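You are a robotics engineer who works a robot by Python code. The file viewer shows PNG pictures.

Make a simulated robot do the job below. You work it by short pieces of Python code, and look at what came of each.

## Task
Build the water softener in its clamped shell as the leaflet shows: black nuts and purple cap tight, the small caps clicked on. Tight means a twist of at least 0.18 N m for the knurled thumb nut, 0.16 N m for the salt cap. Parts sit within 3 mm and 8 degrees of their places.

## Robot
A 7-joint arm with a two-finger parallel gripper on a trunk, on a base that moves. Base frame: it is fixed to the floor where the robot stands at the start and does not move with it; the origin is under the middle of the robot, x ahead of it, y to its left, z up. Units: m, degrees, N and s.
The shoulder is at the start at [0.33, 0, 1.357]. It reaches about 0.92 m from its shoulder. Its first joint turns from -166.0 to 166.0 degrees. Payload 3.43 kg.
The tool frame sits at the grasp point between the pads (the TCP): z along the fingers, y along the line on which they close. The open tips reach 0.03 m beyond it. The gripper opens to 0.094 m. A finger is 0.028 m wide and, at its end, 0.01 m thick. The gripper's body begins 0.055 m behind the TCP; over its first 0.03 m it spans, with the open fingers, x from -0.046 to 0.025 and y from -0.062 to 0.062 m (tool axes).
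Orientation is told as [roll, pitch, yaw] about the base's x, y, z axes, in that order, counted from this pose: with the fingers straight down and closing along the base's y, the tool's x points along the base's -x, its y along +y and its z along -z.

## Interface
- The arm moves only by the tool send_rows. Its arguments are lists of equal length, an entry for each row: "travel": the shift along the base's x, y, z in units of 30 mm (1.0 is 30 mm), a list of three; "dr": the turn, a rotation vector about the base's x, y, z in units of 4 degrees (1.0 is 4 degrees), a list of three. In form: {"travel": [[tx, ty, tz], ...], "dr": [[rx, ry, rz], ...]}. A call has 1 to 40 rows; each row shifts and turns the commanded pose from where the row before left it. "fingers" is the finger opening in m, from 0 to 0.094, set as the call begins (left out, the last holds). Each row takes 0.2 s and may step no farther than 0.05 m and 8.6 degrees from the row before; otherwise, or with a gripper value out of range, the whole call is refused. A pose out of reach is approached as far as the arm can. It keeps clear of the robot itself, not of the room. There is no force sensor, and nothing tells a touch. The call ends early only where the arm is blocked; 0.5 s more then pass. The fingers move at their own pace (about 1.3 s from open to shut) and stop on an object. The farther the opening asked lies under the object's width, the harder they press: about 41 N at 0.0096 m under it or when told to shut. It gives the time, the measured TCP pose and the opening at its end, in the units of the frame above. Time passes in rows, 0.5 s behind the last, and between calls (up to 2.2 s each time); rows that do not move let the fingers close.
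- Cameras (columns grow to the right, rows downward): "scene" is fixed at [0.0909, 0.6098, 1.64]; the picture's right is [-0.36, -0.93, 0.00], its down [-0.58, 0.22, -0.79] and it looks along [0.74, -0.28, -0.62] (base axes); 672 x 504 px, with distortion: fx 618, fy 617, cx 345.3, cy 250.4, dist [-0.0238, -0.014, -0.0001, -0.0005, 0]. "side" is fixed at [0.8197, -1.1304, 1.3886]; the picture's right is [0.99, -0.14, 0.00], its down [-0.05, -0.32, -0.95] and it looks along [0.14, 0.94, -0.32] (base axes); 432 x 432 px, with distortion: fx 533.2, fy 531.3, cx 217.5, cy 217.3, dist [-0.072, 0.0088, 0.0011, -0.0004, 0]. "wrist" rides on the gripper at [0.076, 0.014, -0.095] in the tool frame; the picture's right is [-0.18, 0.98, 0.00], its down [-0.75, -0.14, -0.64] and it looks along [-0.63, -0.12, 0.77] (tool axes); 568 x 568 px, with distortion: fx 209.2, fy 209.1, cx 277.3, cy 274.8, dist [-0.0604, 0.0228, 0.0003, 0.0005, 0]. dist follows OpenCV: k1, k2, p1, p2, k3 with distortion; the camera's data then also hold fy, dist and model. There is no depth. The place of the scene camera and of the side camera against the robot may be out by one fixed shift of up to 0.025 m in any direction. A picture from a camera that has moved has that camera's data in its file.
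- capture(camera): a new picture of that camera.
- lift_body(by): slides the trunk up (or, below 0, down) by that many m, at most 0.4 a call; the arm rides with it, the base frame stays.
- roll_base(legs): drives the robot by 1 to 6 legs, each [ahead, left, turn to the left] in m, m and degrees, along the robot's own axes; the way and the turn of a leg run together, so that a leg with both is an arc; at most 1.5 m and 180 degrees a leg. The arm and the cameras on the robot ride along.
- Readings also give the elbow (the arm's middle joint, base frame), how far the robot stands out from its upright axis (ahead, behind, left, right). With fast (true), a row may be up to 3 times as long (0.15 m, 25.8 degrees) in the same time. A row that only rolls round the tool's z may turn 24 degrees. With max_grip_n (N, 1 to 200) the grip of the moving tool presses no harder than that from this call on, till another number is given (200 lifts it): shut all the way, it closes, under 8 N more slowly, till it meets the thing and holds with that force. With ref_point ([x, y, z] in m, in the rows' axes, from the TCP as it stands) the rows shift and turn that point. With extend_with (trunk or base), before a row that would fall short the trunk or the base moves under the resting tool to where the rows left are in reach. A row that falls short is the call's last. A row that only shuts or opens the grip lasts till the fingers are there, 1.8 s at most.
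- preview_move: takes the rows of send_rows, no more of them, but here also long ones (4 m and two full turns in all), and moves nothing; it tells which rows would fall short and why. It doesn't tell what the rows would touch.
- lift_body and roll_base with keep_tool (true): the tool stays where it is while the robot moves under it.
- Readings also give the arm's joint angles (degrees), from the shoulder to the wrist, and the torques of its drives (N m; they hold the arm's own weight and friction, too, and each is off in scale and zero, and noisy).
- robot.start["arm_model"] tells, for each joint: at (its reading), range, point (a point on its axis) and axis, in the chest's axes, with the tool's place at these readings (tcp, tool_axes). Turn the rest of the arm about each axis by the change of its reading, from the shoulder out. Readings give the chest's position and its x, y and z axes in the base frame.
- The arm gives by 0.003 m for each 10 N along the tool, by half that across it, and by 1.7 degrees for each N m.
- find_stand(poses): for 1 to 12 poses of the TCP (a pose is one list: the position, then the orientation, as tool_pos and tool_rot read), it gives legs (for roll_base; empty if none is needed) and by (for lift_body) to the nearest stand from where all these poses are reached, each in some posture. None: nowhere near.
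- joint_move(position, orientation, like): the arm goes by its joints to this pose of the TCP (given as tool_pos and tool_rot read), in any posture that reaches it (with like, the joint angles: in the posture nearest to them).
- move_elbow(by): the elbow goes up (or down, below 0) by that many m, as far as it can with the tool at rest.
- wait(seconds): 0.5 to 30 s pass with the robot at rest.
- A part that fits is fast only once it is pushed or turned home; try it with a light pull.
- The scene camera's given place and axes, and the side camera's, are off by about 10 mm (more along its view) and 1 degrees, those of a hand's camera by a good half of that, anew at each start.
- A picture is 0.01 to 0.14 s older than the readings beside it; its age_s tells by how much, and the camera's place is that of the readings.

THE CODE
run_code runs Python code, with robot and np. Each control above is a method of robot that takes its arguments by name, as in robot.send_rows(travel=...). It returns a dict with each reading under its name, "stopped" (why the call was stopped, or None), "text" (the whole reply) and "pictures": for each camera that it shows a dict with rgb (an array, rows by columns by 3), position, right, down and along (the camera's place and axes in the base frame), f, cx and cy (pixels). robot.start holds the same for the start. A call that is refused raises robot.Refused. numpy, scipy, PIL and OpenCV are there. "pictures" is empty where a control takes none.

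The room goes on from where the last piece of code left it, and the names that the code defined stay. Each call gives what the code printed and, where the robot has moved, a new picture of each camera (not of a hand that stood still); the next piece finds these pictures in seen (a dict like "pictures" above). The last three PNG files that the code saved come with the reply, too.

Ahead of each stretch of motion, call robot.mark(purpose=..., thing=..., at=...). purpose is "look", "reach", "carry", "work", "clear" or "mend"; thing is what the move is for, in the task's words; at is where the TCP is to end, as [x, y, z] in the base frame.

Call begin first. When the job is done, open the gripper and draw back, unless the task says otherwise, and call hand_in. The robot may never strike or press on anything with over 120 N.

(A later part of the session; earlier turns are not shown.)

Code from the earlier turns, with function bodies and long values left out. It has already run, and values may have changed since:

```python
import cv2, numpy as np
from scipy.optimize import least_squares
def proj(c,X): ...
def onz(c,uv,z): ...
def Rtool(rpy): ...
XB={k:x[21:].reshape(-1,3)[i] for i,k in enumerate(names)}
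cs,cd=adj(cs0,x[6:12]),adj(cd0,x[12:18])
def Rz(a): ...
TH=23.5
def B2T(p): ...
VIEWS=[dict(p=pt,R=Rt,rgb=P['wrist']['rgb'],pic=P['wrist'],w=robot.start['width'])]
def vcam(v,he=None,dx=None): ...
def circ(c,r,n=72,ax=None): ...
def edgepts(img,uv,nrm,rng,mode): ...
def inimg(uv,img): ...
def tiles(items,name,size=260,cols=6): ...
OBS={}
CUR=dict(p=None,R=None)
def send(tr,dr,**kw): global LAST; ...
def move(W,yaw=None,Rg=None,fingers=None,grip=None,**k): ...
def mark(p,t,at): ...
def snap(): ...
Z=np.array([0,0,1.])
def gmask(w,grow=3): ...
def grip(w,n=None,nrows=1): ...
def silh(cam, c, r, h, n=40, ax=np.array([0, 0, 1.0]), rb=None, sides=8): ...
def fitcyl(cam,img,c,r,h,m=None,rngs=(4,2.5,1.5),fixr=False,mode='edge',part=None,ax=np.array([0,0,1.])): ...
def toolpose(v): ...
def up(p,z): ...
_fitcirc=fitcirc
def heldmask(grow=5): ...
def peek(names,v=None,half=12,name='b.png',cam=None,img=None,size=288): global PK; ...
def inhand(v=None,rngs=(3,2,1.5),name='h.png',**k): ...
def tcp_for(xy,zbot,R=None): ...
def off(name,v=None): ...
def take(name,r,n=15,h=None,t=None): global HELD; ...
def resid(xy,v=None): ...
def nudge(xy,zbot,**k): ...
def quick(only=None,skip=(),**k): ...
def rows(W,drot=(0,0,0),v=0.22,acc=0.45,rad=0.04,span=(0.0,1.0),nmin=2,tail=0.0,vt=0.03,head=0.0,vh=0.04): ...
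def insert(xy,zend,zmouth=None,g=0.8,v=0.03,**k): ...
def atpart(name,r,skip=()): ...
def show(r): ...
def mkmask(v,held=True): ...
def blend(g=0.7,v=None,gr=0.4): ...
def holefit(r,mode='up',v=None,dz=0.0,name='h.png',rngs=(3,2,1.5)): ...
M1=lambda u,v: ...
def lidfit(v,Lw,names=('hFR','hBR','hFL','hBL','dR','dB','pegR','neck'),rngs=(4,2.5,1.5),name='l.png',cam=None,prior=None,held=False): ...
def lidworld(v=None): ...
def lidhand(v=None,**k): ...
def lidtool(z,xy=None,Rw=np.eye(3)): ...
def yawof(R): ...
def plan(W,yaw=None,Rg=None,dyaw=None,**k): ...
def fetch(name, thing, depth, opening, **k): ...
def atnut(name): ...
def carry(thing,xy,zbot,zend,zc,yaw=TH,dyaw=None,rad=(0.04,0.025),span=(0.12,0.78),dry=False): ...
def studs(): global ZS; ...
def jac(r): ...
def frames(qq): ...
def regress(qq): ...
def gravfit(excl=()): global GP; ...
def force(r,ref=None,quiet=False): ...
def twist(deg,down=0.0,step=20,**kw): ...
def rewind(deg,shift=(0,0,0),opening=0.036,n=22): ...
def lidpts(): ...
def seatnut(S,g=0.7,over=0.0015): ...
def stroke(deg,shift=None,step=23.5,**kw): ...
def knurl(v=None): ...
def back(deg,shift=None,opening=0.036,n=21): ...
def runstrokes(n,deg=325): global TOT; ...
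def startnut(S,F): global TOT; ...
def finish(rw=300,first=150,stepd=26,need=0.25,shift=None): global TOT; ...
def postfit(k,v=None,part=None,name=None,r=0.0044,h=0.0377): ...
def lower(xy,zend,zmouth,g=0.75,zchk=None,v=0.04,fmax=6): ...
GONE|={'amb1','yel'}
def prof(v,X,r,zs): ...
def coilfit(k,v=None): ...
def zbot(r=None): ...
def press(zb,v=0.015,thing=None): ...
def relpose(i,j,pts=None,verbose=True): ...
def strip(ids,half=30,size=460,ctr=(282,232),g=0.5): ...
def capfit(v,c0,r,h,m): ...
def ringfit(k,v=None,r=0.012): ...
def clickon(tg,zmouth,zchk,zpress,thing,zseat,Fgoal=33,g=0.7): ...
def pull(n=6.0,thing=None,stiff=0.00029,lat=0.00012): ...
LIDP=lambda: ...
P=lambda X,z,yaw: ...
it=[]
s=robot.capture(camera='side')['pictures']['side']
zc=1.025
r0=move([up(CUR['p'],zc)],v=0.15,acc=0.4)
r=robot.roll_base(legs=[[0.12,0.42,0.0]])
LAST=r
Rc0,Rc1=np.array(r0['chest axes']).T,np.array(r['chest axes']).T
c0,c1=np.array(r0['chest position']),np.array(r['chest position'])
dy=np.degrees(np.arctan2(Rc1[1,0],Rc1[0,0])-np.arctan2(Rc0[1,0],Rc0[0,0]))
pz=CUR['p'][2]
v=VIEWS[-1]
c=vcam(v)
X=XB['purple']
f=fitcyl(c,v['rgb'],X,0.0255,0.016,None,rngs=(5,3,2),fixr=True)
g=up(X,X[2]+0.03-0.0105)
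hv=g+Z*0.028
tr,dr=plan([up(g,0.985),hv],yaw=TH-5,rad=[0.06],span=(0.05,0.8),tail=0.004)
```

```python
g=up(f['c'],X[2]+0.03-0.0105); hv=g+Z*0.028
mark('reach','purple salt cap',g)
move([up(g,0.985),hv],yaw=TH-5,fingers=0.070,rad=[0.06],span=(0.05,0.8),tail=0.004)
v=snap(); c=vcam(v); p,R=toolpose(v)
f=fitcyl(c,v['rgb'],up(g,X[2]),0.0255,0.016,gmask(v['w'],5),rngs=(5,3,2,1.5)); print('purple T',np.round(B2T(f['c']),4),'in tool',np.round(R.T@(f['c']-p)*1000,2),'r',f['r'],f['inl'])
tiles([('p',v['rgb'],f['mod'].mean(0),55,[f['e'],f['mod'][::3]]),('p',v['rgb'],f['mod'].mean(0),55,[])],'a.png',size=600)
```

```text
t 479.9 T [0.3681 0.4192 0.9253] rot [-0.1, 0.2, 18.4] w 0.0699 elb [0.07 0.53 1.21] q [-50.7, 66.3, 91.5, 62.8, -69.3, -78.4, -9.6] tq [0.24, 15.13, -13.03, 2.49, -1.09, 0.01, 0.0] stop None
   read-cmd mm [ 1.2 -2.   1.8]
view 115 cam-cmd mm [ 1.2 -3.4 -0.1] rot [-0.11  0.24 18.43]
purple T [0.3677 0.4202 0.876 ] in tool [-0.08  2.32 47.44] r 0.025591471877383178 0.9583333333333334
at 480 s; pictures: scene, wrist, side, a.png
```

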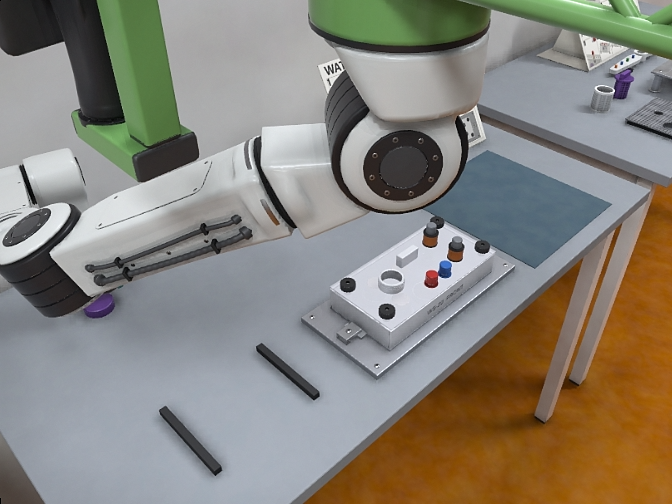

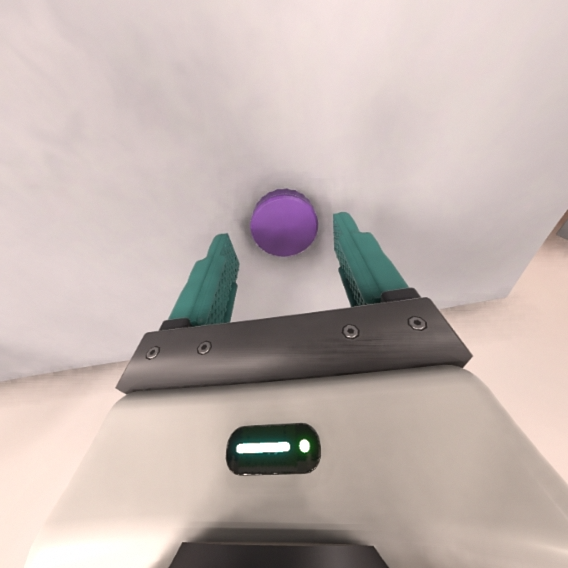

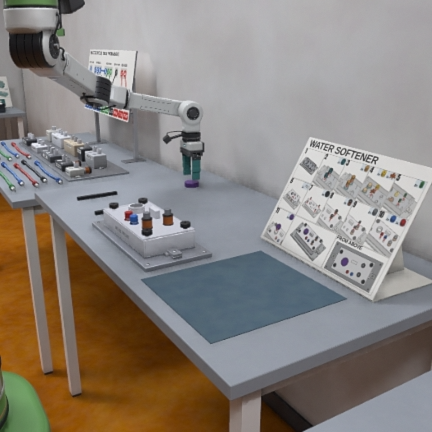

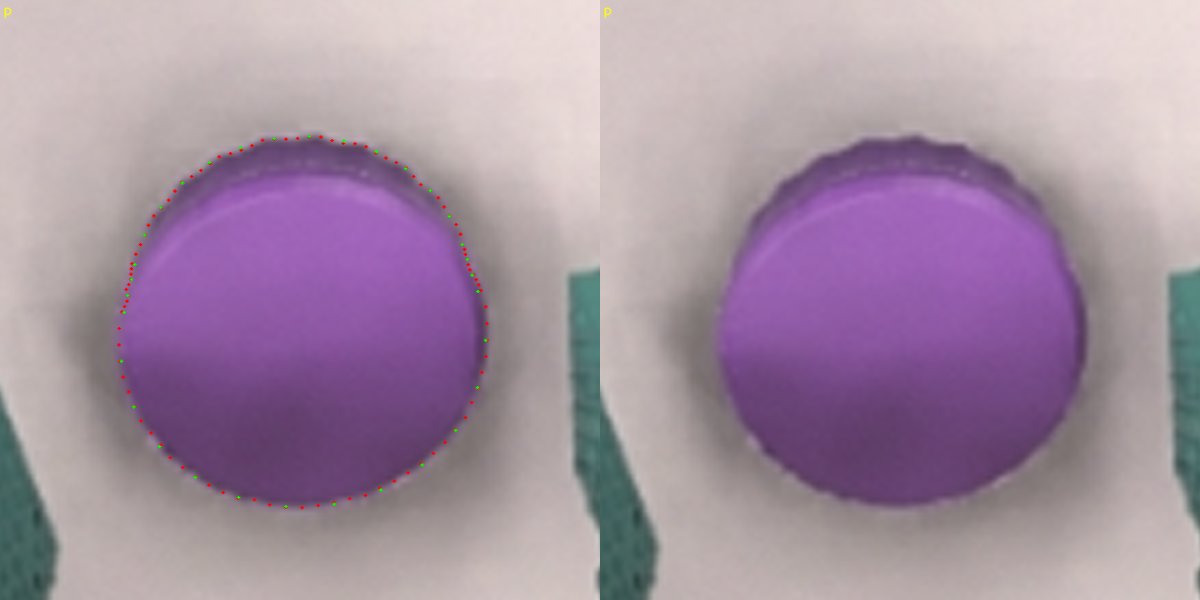

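```python
XB['purple']=f['c'].copy(); blend(0.7)
g=up(XB['purple'],0.876+0.03-0.011)-CUR['R']@np.array([0,0.0003,0])
move([g],Rg=Rtool([0,0,TH-5]),v=0.06,acc=0.15,tail=0.003,vt=0.02)
v=snap(); c=vcam(v); p,R=toolpose(v)
f2=fitcyl(c,v['rgb'],XB['purple'],0.0255,0.016,gmask(v['w'],5),rngs=(4,2.5,1.5)); print('purple T',np.round(B2T(f2['c']),4),'in tool',np.round(R.T@(f2['c']-p)*1000,2),'r',f2['r'],f2['inl'])
# joint fit of top height, radius and height over the two views
def jointfit(ids,c0,r,h):
    E=[]
    for i in ids:
        v=VIEWS[i]; cam=vcam(v); ff=fitcyl(cam,v['rgb'],c0,r,h,gmask(v['w'],5),rngs=(4,2.5,1.5)); uv=ff['mod']; t=np.roll(uv,-1,0)-np.roll(uv,1,0); nr=np.c_[t[:,1],-t[:,0]]; nr/=np.linalg.norm(nr,axis=1,keepdims=True); nr*=np.sign(((uv-uv.mean(0))*nr).sum(1))[:,None]
        e,sc=edgepts(v['rgb'],uv,nr,1.5,'edge'); ok=(sc>0.15*np.percentile(sc,75))&inimg(uv,v['rgb']); ok&=gmask(v['w'],5)[np.clip(uv[:,1].round().astype(int),0,567),np.clip(uv[:,0].round().astype(int),0,567)]==0
        E.append((i,e,nr,ok))
    def fn(x):
        o=[]
        for n,(i,e,nr,ok) in enumerate(E):
            d=x[5+3*n:8+3*n]; cam=vcam(VIEWS[i],dx=np.r_[d,0,0,0]); o+=[((proj(cam,silh(cam,x[:3],x[3],x[4]))-e)*nr).sum(1)[ok]/0.5,d/0.0007]
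        return np.concatenate(o)
    s=least_squares(fn,np.r_[c0,r,h,np.zeros(3*len(ids))],loss='soft_l1',x_scale=1e-3); sd=np.sqrt(np.diag(np.linalg.inv(s.jac.T@s.jac)))
    print('top',np.round(B2T(s.x[:3]),4),'r %.2f h %.2f'%(s.x[3]*1000,s.x[4]*1000),'sd',np.round(sd[:5]*1000,2),'dx',np.round(s.x[5:]*1000,1)); return s.x
x=jointfit([114,115,116],XB['purple'],0.0255,0.016)
print('in tool',np.round(R.T@(x[:3]-p-x[-3:])*1000,2))
tiles([('p',v['rgb'],f2['mod'].mean(0),62,[f2['e'],f2['mod'][::3]])],'a.png',size=600)
```

```text
t 481.4 T [0.3678 0.4186 0.8957] rot [-0.1, 0.3, 18.4] w 0.0699 elb [0.07 0.52 1.2 ] q [-49.6, 63.9, 91.5, 59.2, -67.9, -76.0, -7.8] tq [0.52, 15.29, -12.31, 1.89, -1.25, 0.0, -0.04] stop None
   read-cmd mm [ 0.6 -1.2  0.7]
view 116 cam-cmd mm [ 0.2  0.3 -0.8] rot [-0.08  0.42 18.45]
purple T [0.3676 0.4218 0.876 ] in tool [ 0.37  1.73 18.21] r 0.025237232664312746 0.6595744680851063
top [0.3696 0.421  0.873 ] r 26.22 h 14.67 sd [0.94 0.59 1.23 0.23 0.32] dx [-0.2 -0.3 -0.5  0.   1.3  0.   0.2 -0.4  0.4]
in tool [-1.59  1.56 21.61]
at 481 s; pictures: scene, wrist, side, a.png
```

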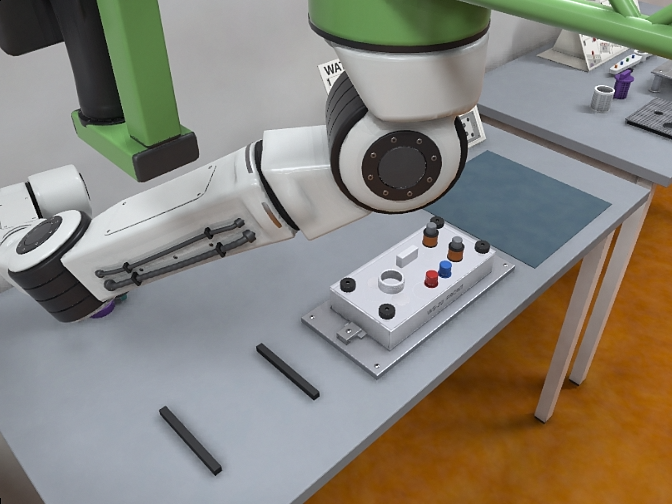

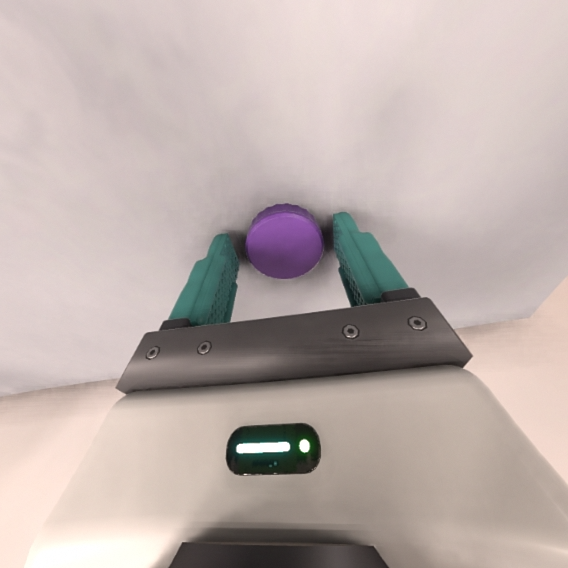

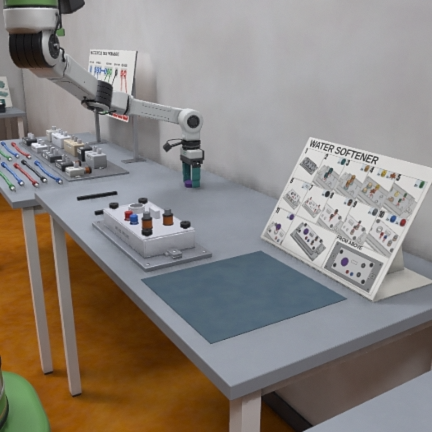

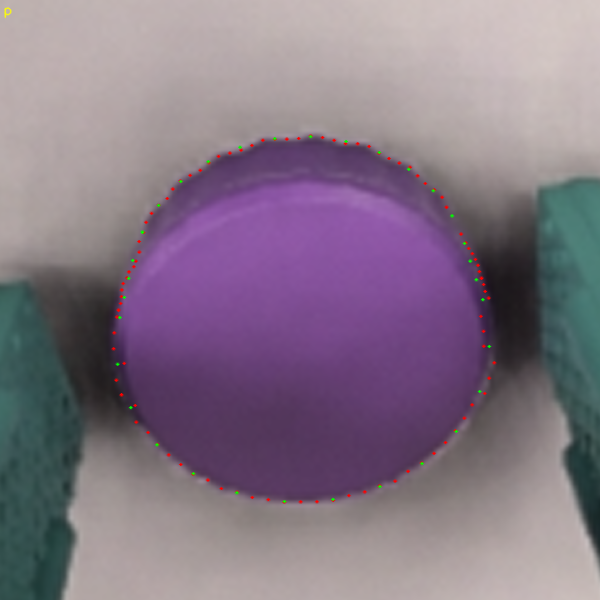

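```python
XB['purple']=x[:3].copy()
d=CUR['R']@np.array([-0.0012,0.0012,0.0020])
send([(d/0.06).tolist()]*2,[[0,0,0]]*2,fingers=0.060)
r=grip(0.0,14); GONE.add('purple')
v=snap(); c=vcam(v); p,R=toolpose(v)
HELD=dict(t=np.array([-0.0003,0.0004,0.0195]),r=0.0262,h=0.0147)
for tz in (0.018,0.0195,0.021):
    HELD['t'][2]=tz; inhand(name=None)
HELD['t'][2]=0.0195; t=inhand(); print('tcp z',p[2],LAST['tool_pos'][2])
```

```text
t 482.4 T [0.3701 0.4218 0.8943] rot [-0.2, 0.3, 18.4] w 0.0598 elb [0.07 0.52 1.19] q [-49.3, 63.8, 91.4, 58.4, -67.9, -75.8, -7.2] tq [0.23, 15.19, -11.81, 2.49, -1.14, 0.01, -0.04] stop None
   read-cmd mm [0.6 1.2 1.3]
t 483.6 T [0.3702 0.4222 0.8944] rot [0.4, -0.1, 18.4] w 0.0524 elb [0.07 0.52 1.19] q [-49.4, 63.8, 91.5, 58.7, -67.6, -75.7, -7.6] tq [0.94, 15.39, -11.57, 2.23, -0.98, 0.06, -0.13] stop None
   read-cmd mm [0.6 1.6 1.4]
view 117 cam-cmd mm [0.7 0.6 1.7] rot [ 0.17  0.08 18.47]
in hand [ 1.42  0.63 18.  ] r 25.65 inl 0.92
in hand [ 0.48  0.5  19.5 ] r 26.01 inl 0.92
in hand [-0.46  0.36 21.  ] r 26.37 inl 0.92
in hand [ 0.48  0.5  19.5 ] r 26.01 inl 0.92
tcp z 0.8947445516067825 0.8944
at 484 s; pictures: scene, wrist, side, h.png
```

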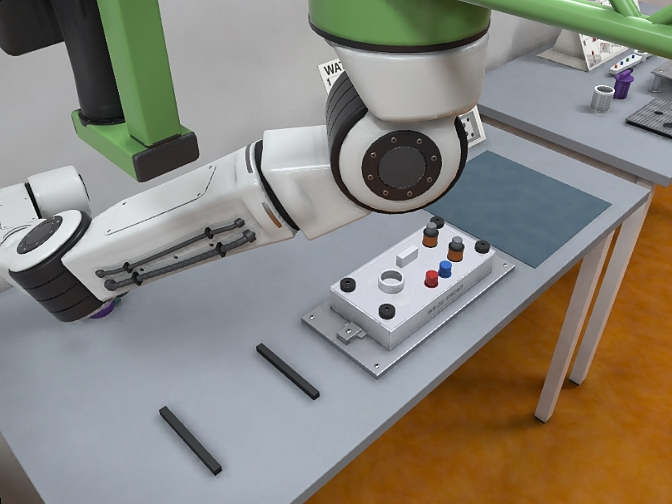

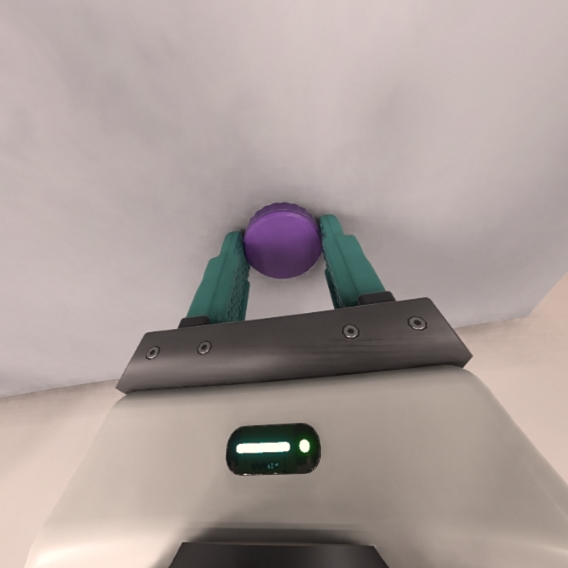

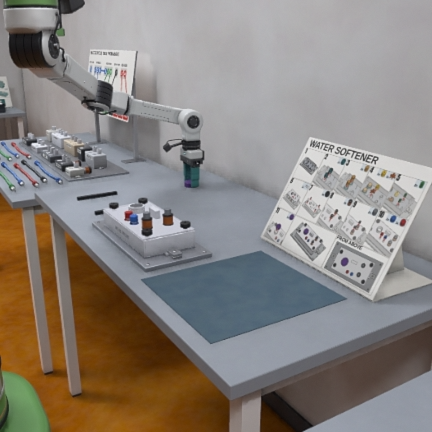

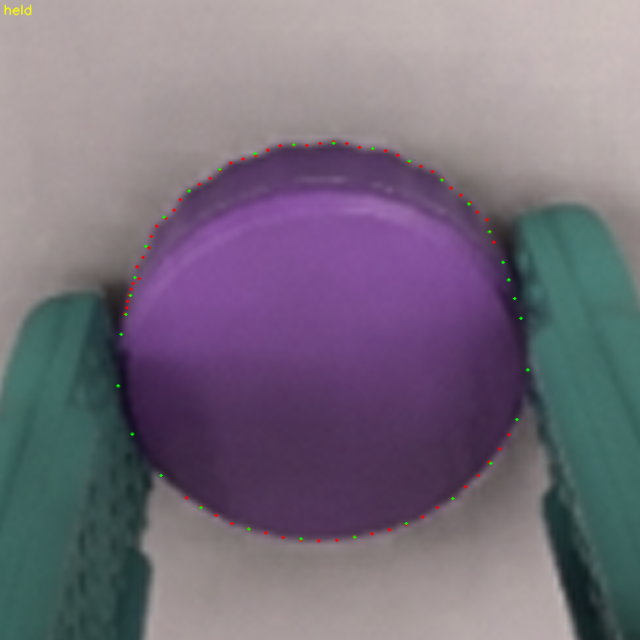

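```python
HELD=dict(t=np.array([-0.0004,0.0004,0.021]),r=0.0263,h=0.0147)
print(np.round(B2T(XB['neck_']),4))
tg=XB['neck_']+Rz(TH)@np.array([-0.0003,0.0003,0])
tr,dr=carry('purple salt cap',tg,0.953,0.925,0.980,dyaw=42,rad=(0.05,0.025),dry=True); print(len(tr),robot.preview_move(travel=tr,dr=dr)['text'])
carry('purple salt cap',tg,0.953,0.925,0.980,dyaw=42,rad=(0.05,0.025))
v=snap(); c=vcam(v); force(LAST); print(LAST['text']); t=inhand(); off('neck_')
X=XB['neck_']
tiles([('neck',v['rgb'],proj(c,X)[0],55,[proj(c,circ(X,0.0178,60)),proj(c,circ(X,0.0215,60)),proj(c,circ(up(X,0.9203),0.0215,60))]),('neck',np.clip(255*(v['rgb']/255.)**2,0,255),proj(c,X)[0],55,[])],'a.png',size=640)
```

```text
[0.0047 0.0637 0.9384]
23 every row is in reach
t 488.6 T [0.004  0.0638 0.9894] rot [0.2, 0.0, 60.3] w 0.0524 elb [0.13 0.37 1.16] q [-21.2, 58.3, 102.3, 126.5, -57.6, -99.7, -142.9] tq [0.1, 8.57, -10.83, 3.76, -1.12, 0.06, -0.08] stop None
   read-cmd mm [-0.4  0.3  0.7]
view 118 cam-cmd mm [ 0.9 -0.1  0.8] rot [ 0.13  0.07 60.28]
   hand pushes with N (a,l,z) [ 0.  -0.3  0.6]  twist -0.02
clock: 488.6
tool_pos: [0.7922, 0.2581, 0.9894]
tool_rot: [0.2, 0.0, 60.3]
width: 0.0524
joint angles: [-21.2, 58.3, 102.3, 126.5, -57.6, -99.7, -142.9]
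joint torques: [0.1, 8.57, -10.83, 3.76, -1.12, 0.06, -0.08]
elbow: [0.784, 0.5887, 1.1581]
joints allow a turn about the tool's z of: [350.0, -40.0]
trunk travel left (down, up): [-0.554, 0.056]
robot x, y, heading: [0.2343, 0.2625, 23.5]
stands out: [0.713, 0.45, 0.337, 0.345]
chest position: [0.5359, 0.3937, 1.3604]
chest axes: [[0.9182, 0.3961, -0.0002], [-0.3961, 0.9182, 0.0], [0.0002, 0.0001, 1.0]]
in hand [-0.56  0.44 21.  ] r 26.36 inl 0.85
part bottom - neck_ mm [ 0.4  -0.15 15.42]
at 489 s; pictures: scene, wrist, side, h.png, a.png
```

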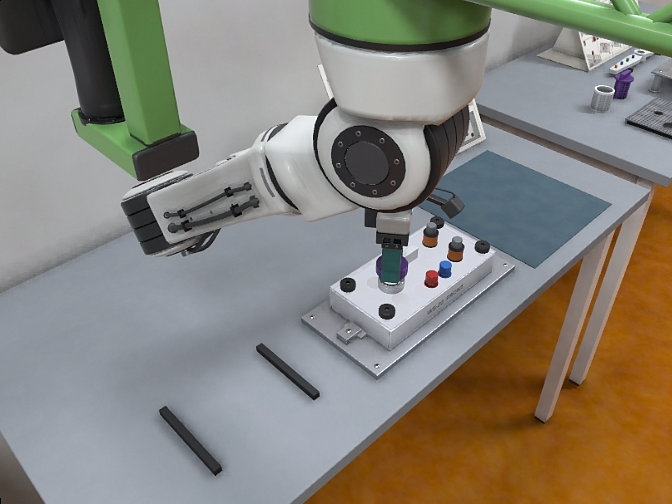

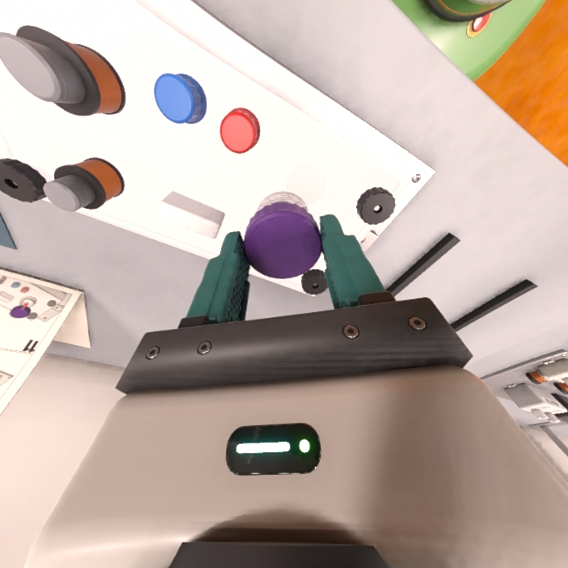

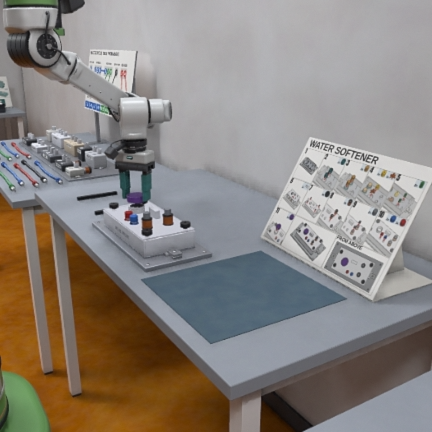

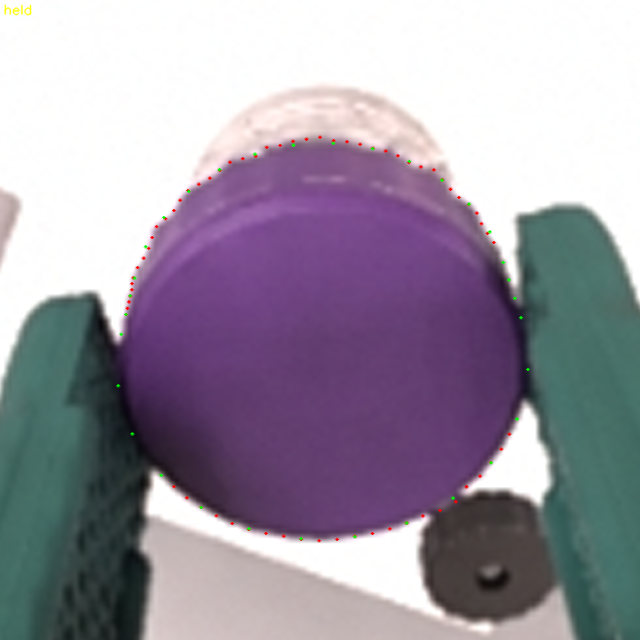

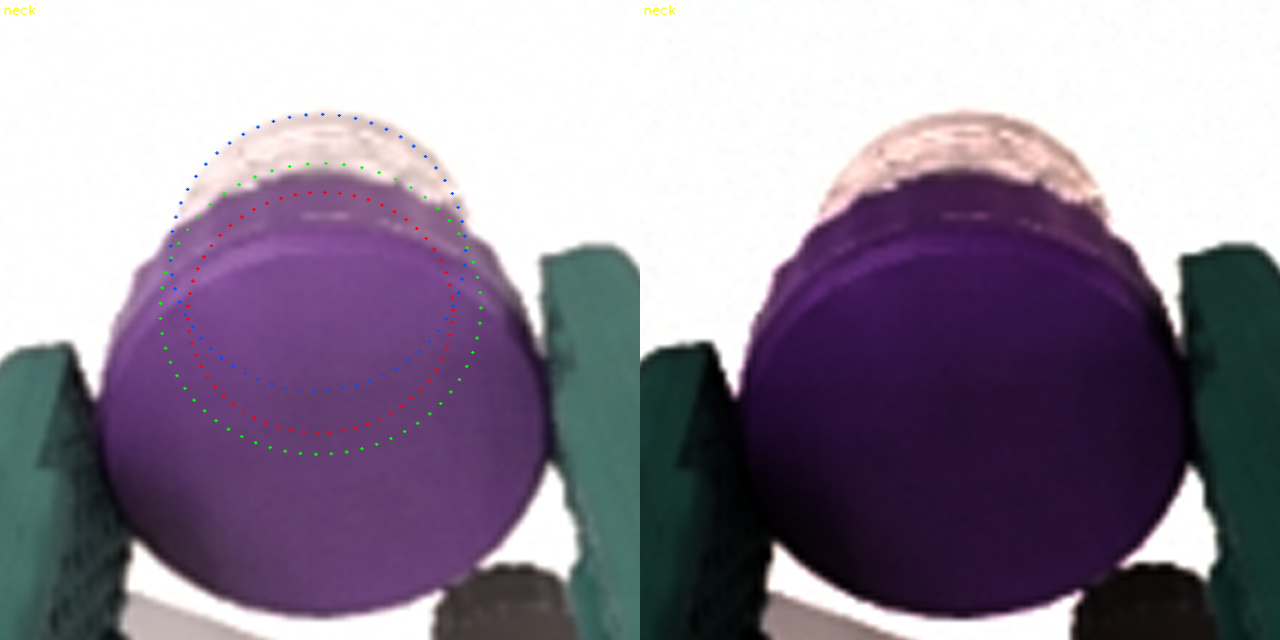

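```python
HELD['h']=0.0155
v=VIEWS[-1]; c=vcam(v); t=inhand(name=None); HELD['t'][:2]=t[:2]
m=gmask(v['w'],4)|heldmask(3)
for rr,fx in [(0.0215,False),(0.0215,True),(0.022,True)]:
    f=fitcyl(c,v['rgb'],XB['neck_'],rr,0.0181,m,rngs=(2,1.5,1.2),fixr=fx,part='bot'); print('neck foot',np.round((f['c']-XB['neck_'])@Rz(TH)*1000,2)[:2],'r %.2f inl %.2f n %d'%(f['r']*1000,f['inl'],len(f['e'])))
it=[]
for k,zt,rr,hh in [('pegR_',0.9412,0.0103,0.0145),('pegB_',0.9412,0.0103,0.0145),('post1_',0.9471,0.0138,0.0268),('post2_',0.9471,0.0138,0.0268),('SFL',0.9365,0.013,0.009),('SBL',0.9365,0.013,0.009),('SBR',0.9365,0.013,0.009)]:
    f=fitcyl(c,v['rgb'],up(XB[k],zt),rr,hh,m,rngs=(3,2,1.5)); print(k,np.round((f['c']-XB[k])@Rz(TH)*1000,2)[:2],'r %.2f inl %.2f'%(f['r']*1000,f['inl']))
    it.append((k,v['rgb'],f['mod'].mean(0),np.ptp(f['mod'],axis=0).max()*0.5+14,[f['e'][::2]]))
tiles(it,'a.png',size=330,cols=4)
# neck radii from the earlier close view
it=[]
for i in (112,113,82,91,101):
    w=VIEWS[i]; cw=vcam(w); a=_fitcirc(cw,w['rgb'],XB['neck_'],0.0178,'edge',rngs=(3,2,1.5),mask=mkmask(w,False)); b=fitcyl(cw,w['rgb'],a['c'],0.0218,0.0181,None,rngs=(2,1.5,1.2))
    print(i,'inner',np.round((a['c']-XB['neck_'])@Rz(TH)*1000,2)[:2],'r %.2f inl %.2f'%(a['r']*1000,a['inl']),'outer',np.round((b['c']-XB['neck_'])@Rz(TH)*1000,2)[:2],'r %.2f inl %.2f'%(b['r']*1000,b['inl']))
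    it.append((str(i),np.clip(255*(w['rgb']/255.)**2,0,255),b['mod'].mean(0),np.ptp(b['mod'],axis=0).max()*0.5+8,[b['e'][::2],a['e'][::2]]))
tiles(it,'b.png',size=480,cols=3); off('neck_')
```

```text
in hand [-0.68  0.38 21.  ] r 26.27 inl 0.85
neck foot [-0.13  0.79] r 22.01 inl 1.00 n 36
neck foot [-0.66  0.5 ] r 21.50 inl 1.00 n 36
neck foot [-0.14  0.77] r 22.00 inl 1.00 n 36
pegR_ [-0.56  0.15] r 10.38 inl 0.78
pegB_ [-0.59 -0.3 ] r 10.40 inl 0.80
post1_ [ 0.57 -0.87] r 13.75 inl 0.88
post2_ [ 0.23 -1.35] r 13.85 inl 0.93
SFL [ 0.06 -1.03] r 13.02 inl 0.99
SBL [-0.23 -1.07] r 12.98 inl 1.00
SBR [-0.08 -0.15] r 13.17 inl 0.93
112 inner [-2.34 -0.21] r 18.07 inl 0.94 outer [-2.48 -0.19] r 21.92 inl 0.97
113 inner [-2.44 -0.24] r 18.08 inl 0.93 outer [-2.51 -0.23] r 21.91 inl 0.95
82 inner [-0.3   1.93] r 18.13 inl 0.53 outer [-0.39  1.73] r 22.17 inl 0.91
91 inner [0.43 0.9 ] r 19.33 inl 0.40 outer [-0.65  2.17] r 21.84 inl 0.89
101 inner [0.02 1.76] r 17.94 inl 0.72 outer [0.15 1.83] r 22.07 inl 1.00
part bottom - neck_ mm [ 0.63  0.01 14.62]
at 489 s; pictures: a.png, b.png
```

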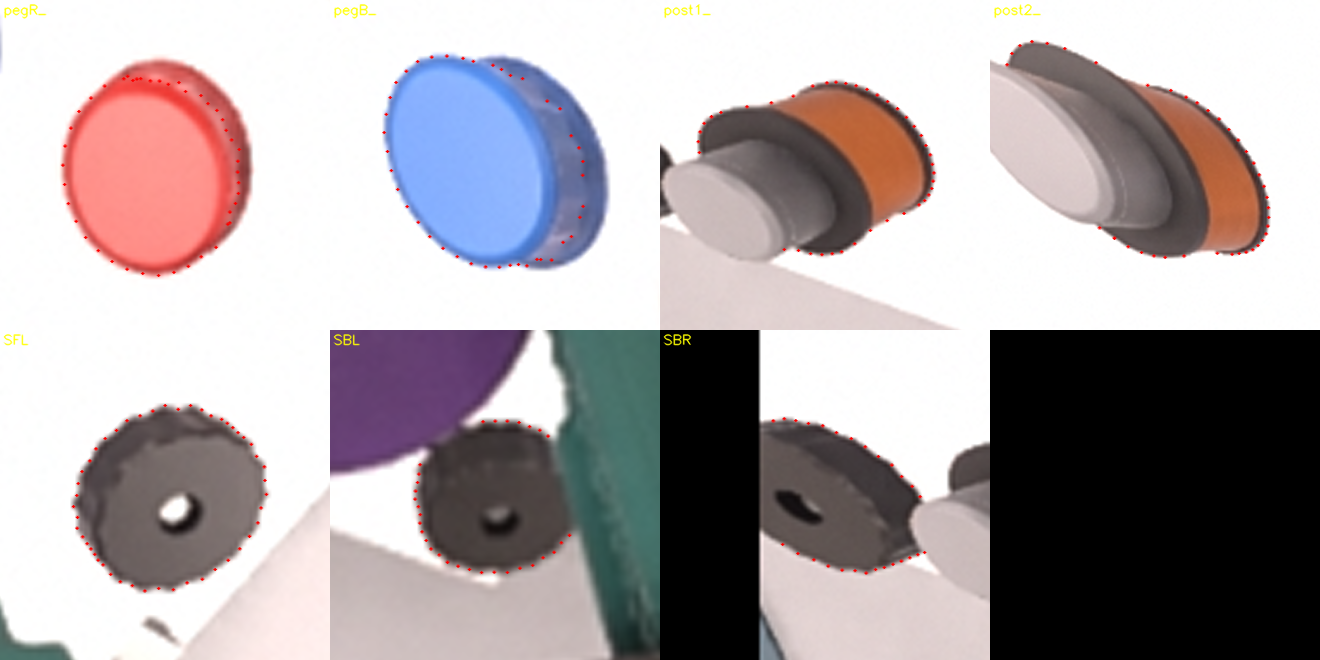

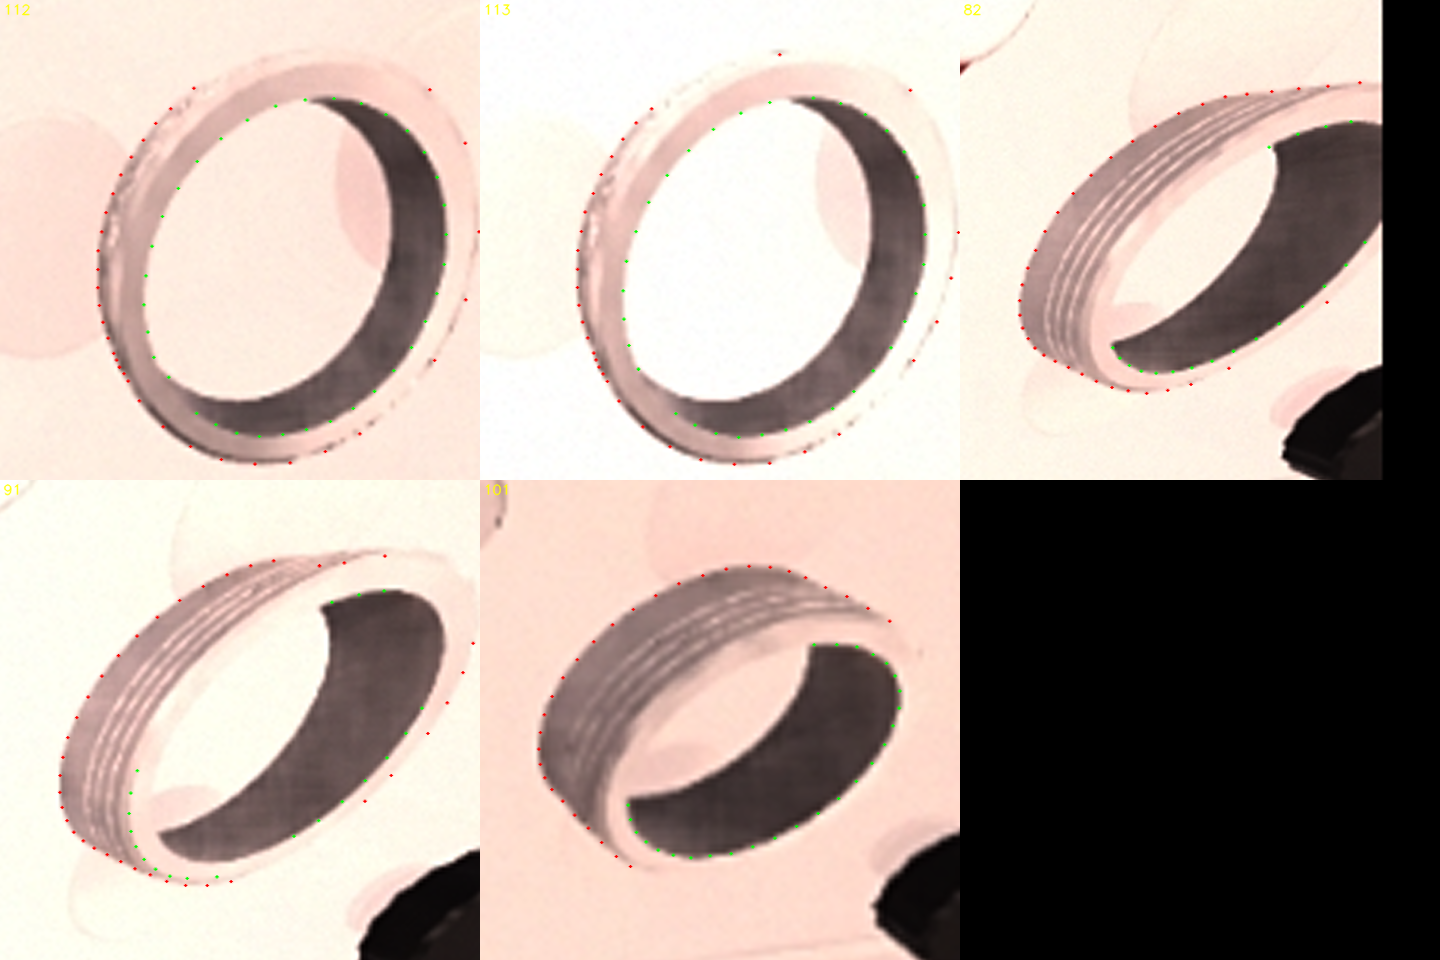

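```python
NK=XB['neck_']+Rz(TH)@np.array([-0.00014,0.00077,0])
blend(0.7); Rg=Rtool([0,0,yawof(CUR['R'])]); F0,_=force(LAST)
r=move([tcp_for(NK,0.946,Rg),tcp_for(NK,0.9345,Rg)],Rg=Rg,v=0.025,acc=0.06,rad=0.002,tail=0.004,vt=0.012,span=(0,0.5)); F,_=force(r); print('zbot',round(zbot(),4))
zb=0.9345
while F[2]-F0[2]>-3.5 and zb>0.924 and not LAST['stopped']:
    zb-=0.0025; F=press(zb,v=0.012)
v=snap(); inhand(); off('neck_'); c=vcam(v); m=gmask(v['w'],4)|heldmask(3)
def lidoff(v=None):
    v=v or VIEWS[-1]; c=vcam(v); m=gmask(v['w'],4)|heldmask(3); out=[]
    for k,zt,rr,hh in [('pegR_',0.9412,0.0103,0.0145),('post1_',0.9471,0.0138,0.0268),('post2_',0.9471,0.0138,0.0268),('SFL',0.9365,0.013,0.009),('SBL',0.9365,0.013,0.009)]:
        X=up(XB[k],zt); u=proj(c,X)
        if not inimg(u,v['rgb'])[0] or m[int(u[0,1]),int(u[0,0])] or (X-c['C'])@c['R'][2]<0.02: continue
        try:
            f=fitcyl(c,v['rgb'],X,rr,hh,m,rngs=(3,2,1.5)); print('  ',k,np.round((f['c']-XB[k])@Rz(TH)*1000,2)[:2],'r %.2f inl %.2f'%(f['r']*1000,f['inl']),end=';')
        except Exception as e: pass
    print()
lidoff()
```

```text
hand pushes with N (a,l,z) [ 0.  -0.3  0.6]  twist -0.02
t 490.2 T [0.0039 0.0637 0.9728] rot [0.2, 0.0, 60.3] w 0.0524 elb [0.12 0.37 1.15] q [-22.2, 57.3, 104.5, 125.3, -55.4, -98.0, -141.7] tq [0.31, 8.27, -10.56, 3.22, -1.07, 0.01, -0.06] stop None
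   read-cmd mm [-0.3 -0.1  1.8]
   hand pushes with N (a,l,z) [-0.   0.  -1.2]  twist -0.01
zbot 0.9363
t 491.0 T [0.0033 0.0646 0.9679] rot [0.3, 0.0, 60.3] w 0.0527 elb [0.12 0.37 1.14] q [-22.3, 57.1, 105.0, 124.9, -55.0, -97.7, -141.5] tq [-0.38, 8.5, -12.27, 3.69, -0.78, -0.15, -0.08] stop None
   read-cmd mm [-1.2  0.5 -0.6]
   hand pushes with N (a,l,z) [ 2.6 -0.   2.9]  twist -0.03
   cmd zbot 0.9320 read zbot 0.9314
t 491.7 T [0.0032 0.0647 0.9679] rot [0.3, 0.0, 60.3] w 0.0526 elb [0.12 0.37 1.14] q [-22.4, 57.1, 105.0, 124.9, -55.0, -97.7, -141.4] tq [-0.27, 8.06, -10.11, 3.38, -0.59, -0.11, 0.0] stop None
   read-cmd mm [-1.3  0.5  1.9]
   hand pushes with N (a,l,z) [ 1.4  0.1 -2.9]  twist 0.05
   cmd zbot 0.9295 read zbot 0.9314
view 119 cam-cmd mm [-0.4  0.1  2.9] rot [ 0.13  0.06 60.35]
in hand [-0.4   0.36 21.  ] r 26.25 inl 0.93
part bottom - neck_ mm [-0.6   1.06 -5.97]
   pegR_ [-0.67  0.45] r 10.42 inl 0.82;   post1_ [ 0.92 -0.77] r 13.93 inl 0.88;   post2_ [ 0.27 -1.32] r 13.97 inl 0.95;   SFL [-0.29 -0.27] r 13.18 inl 0.98;   SBL [-0.41 -0.34] r 13.06 inl 0.97;
at 492 s; pictures: scene, wrist, side, h.png
```

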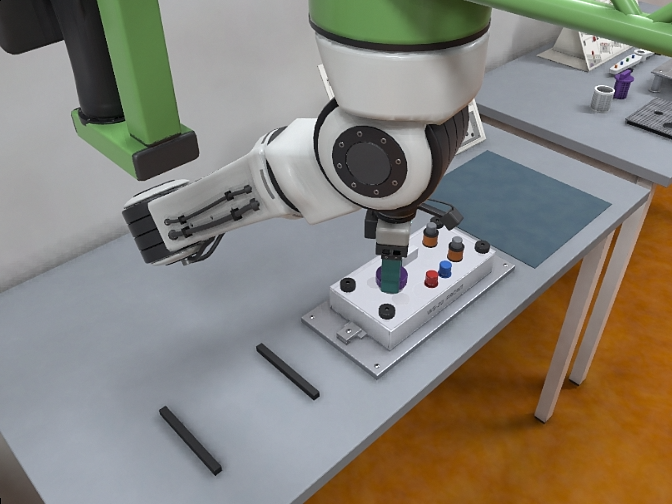

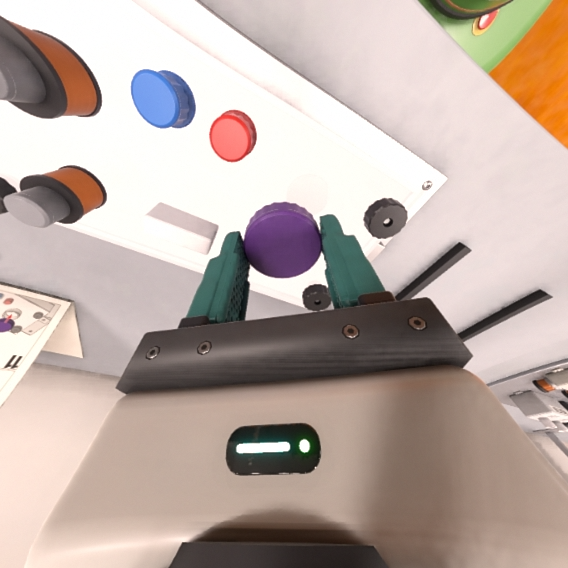

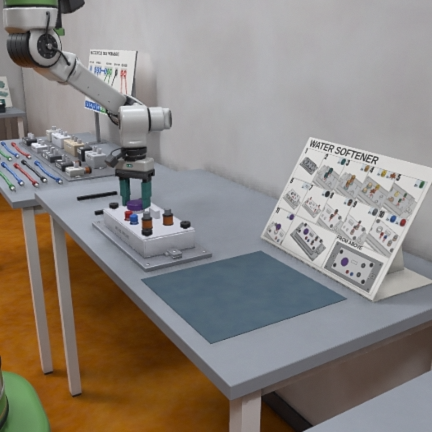

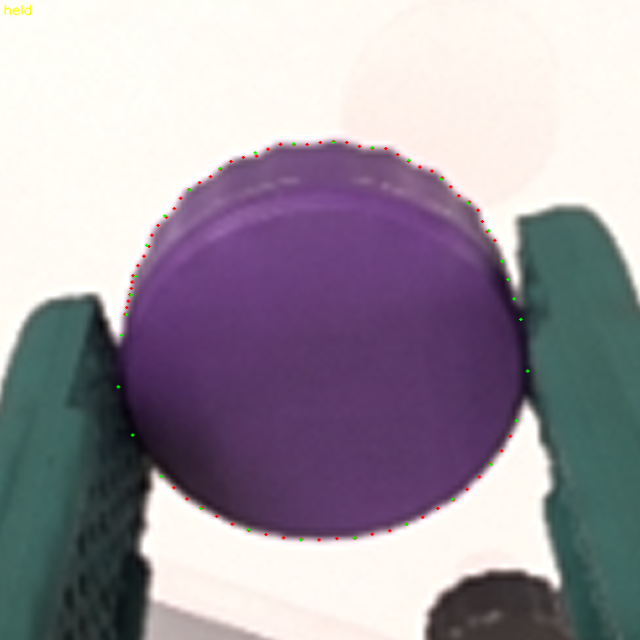

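```python
mark('work','purple salt cap',CUR['p']); i0=len(VIEWS)-1
z0=LAST['tool_pos'][2]
F,T=stroke(300,fingers=0.0,max_grip_n=11); PT=300
print('dz mm',round((LAST['tool_pos'][2]-z0)*1000,2),'zbot',round(zbot(),4))
v=snap(); inhand(name=None); off('neck_'); lidoff()
tiles([(str(i),VIEWS[i]['rgb'],np.array([283,240]),48,[]) for i in (i0,len(VIEWS)-1)],'h.png',size=560)
```

```text
t 494.8 T [0.0032 0.0632 0.9665] rot [0.0, 0.0, 120.3] w 0.0526 elb [0.19 0.23 1.39] q [5.5, 99.0, 132.3, 123.4, -72.1, -50.0, 131.2] tq [0.03, 11.88, -10.55, 1.77, -1.04, -0.14, 0.03] stop None
   read-cmd mm [-0.7 -0.9  0.5]
   hand pushes with N (a,l,z) [0.1 0.6 3.4]  twist 0.08
dz mm -1.4 zbot 0.93
view 120 cam-cmd mm [-0.4  1.3 -0.7] rot [  0.07   0.25 120.42]
in hand [-0.49  0.39 21.  ] r 26.29 inl 0.97
part bottom - neck_ mm [-0.77  1.84 -9.51]
   pegR_ [0.71 0.16] r 11.43 inl 0.73;
at 495 s; pictures: scene, wrist, side, h.png
```

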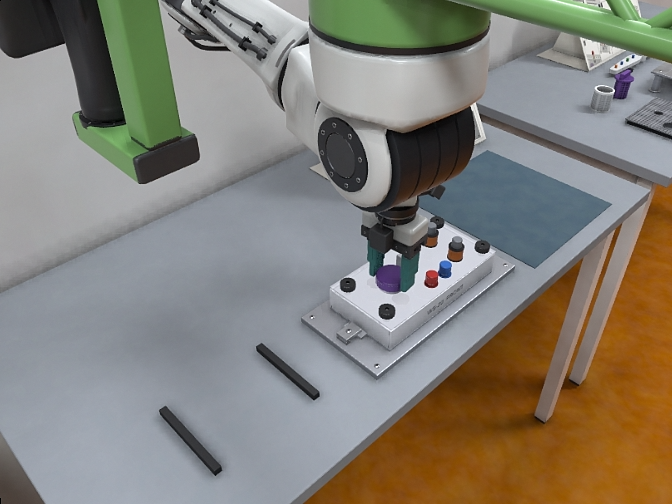

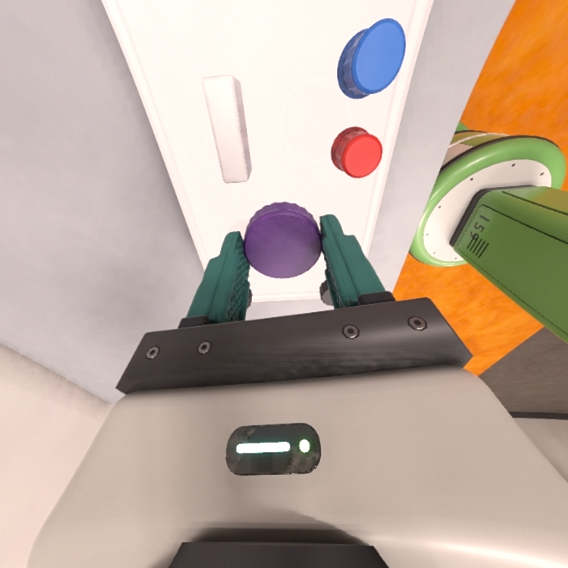

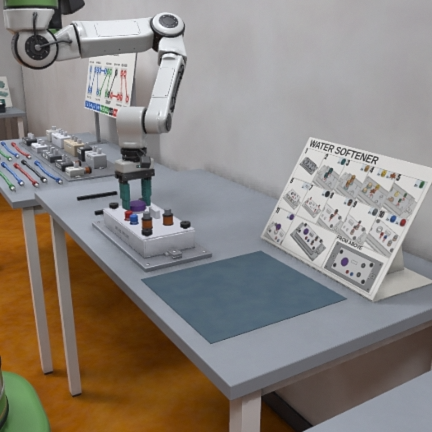

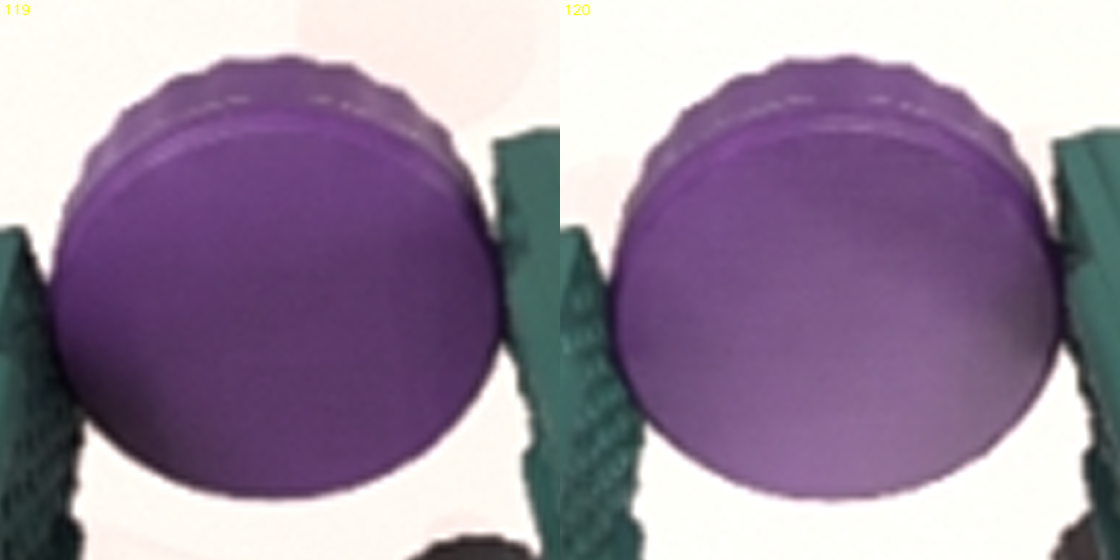

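```python
F,T0=back(285,opening=0.0605,n=11)
v=snap(); i0=len(VIEWS)-1; inhand(name=None); z0=LAST['tool_pos'][2]
F,T=stroke(145,shift=[0,0,-0.0012]); PT+=145
if T<0.15 and not LAST['stopped']:
    F,T=stroke(140); PT+=140
print('total',PT,'dz mm',round((LAST['tool_pos'][2]-z0)*1000,2),'zbot',round(zbot(),4))
v=snap(); inhand(name=None); off('neck_'); lidoff()
tiles([(str(i),VIEWS[i]['rgb'],np.array([283,240]),48,[]) for i in (i0,len(VIEWS)-1)],'h.png',size=560)
```

```text
t 495.5 T [0.0029 0.0636 0.9658] rot [0.0, 0.0, 120.3] w 0.0605 elb [0.19 0.23 1.39] q [5.4, 99.1, 132.2, 123.4, -72.2, -50.0, 131.3] tq [-0.09, 12.31, -10.11, 1.89, -0.91, 0.09, -0.07] stop None
   read-cmd mm [-1.2 -0.6 -0.2]
t 498.5 T [0.004  0.0641 0.966 ] rot [0.2, 0.2, 45.3] w 0.0605 elb [0.11 0.38 1.13] q [-24.0, 54.1, 104.0, 124.9, -53.2, -100.2, -124.1] tq [0.41, 8.42, -10.68, 4.29, -1.25, 0.01, -0.11] stop None
   read-cmd mm [-0.4  0.3 -0. ]
   hand pushes with N (a,l,z) [ 0. -0.  2.]  twist -0.05
t 499.7 T [0.0041 0.064  0.9668] rot [0.2, 0.1, 45.3] w 0.0524 elb [0.11 0.38 1.13] q [-23.9, 54.1, 103.8, 124.9, -53.2, -100.3, -124.1] tq [0.65, 6.79, -10.07, 4.34, -1.19, 0.43, -0.07] stop None
   read-cmd mm [-0.2  0.2  0.8]
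   hand pushes with N (a,l,z) [-1.3 -1.9 -0.8]  twist -0.01
view 121 cam-cmd mm [-0.1  0.6 -0.1] rot [ 0.15  0.16 45.49]
in hand [ 0.96  0.47 21.  ] r 26.03 inl 0.93
t 501.6 T [0.0044 0.0632 0.9655] rot [0.1, -0.1, -100.1] w 0.0524 elb [0.19 0.3  1.3 ] q [-7.6, 82.9, 119.6, 123.5, -66.4, -69.9, 1.6] tq [0.16, 11.86, -10.32, 2.08, -0.9, -0.34, 0.0] stop None
   read-cmd mm [ 0.4 -0.4  0.7]
   hand pushes with N (a,l,z) [ 1.3  1.1 -0.5]  twist 0.05
t 503.7 T [0.0048 0.0631 0.965 ] rot [-0.1, 0.1, 120.6] w 0.0522 elb [0.19 0.24 1.38] q [4.3, 97.0, 131.0, 123.1, -71.1, -52.4, 131.4] tq [-1.15, 12.6, -7.78, 2.51, -1.16, -0.57, 0.12] stop None
   read-cmd mm [ 0.8 -0.3  0.2]
   hand pushes with N (a,l,z) [0.1 3.9 0.4]  twist 0.17
total 585 dz mm -1.8 zbot 0.9285
view 122 cam-cmd mm [-0.6  1.2  1.4] rot [ -0.29   0.09 120.79]
in hand [-0.3   0.52 21.  ] r 26.03 inl 0.93
part bottom - neck_ mm [-0.79  1.93 -8.69]
   pegR_ [0.12 1.09] r 11.54 inl 0.76;
at 504 s; pictures: scene, wrist, side, h.png
```

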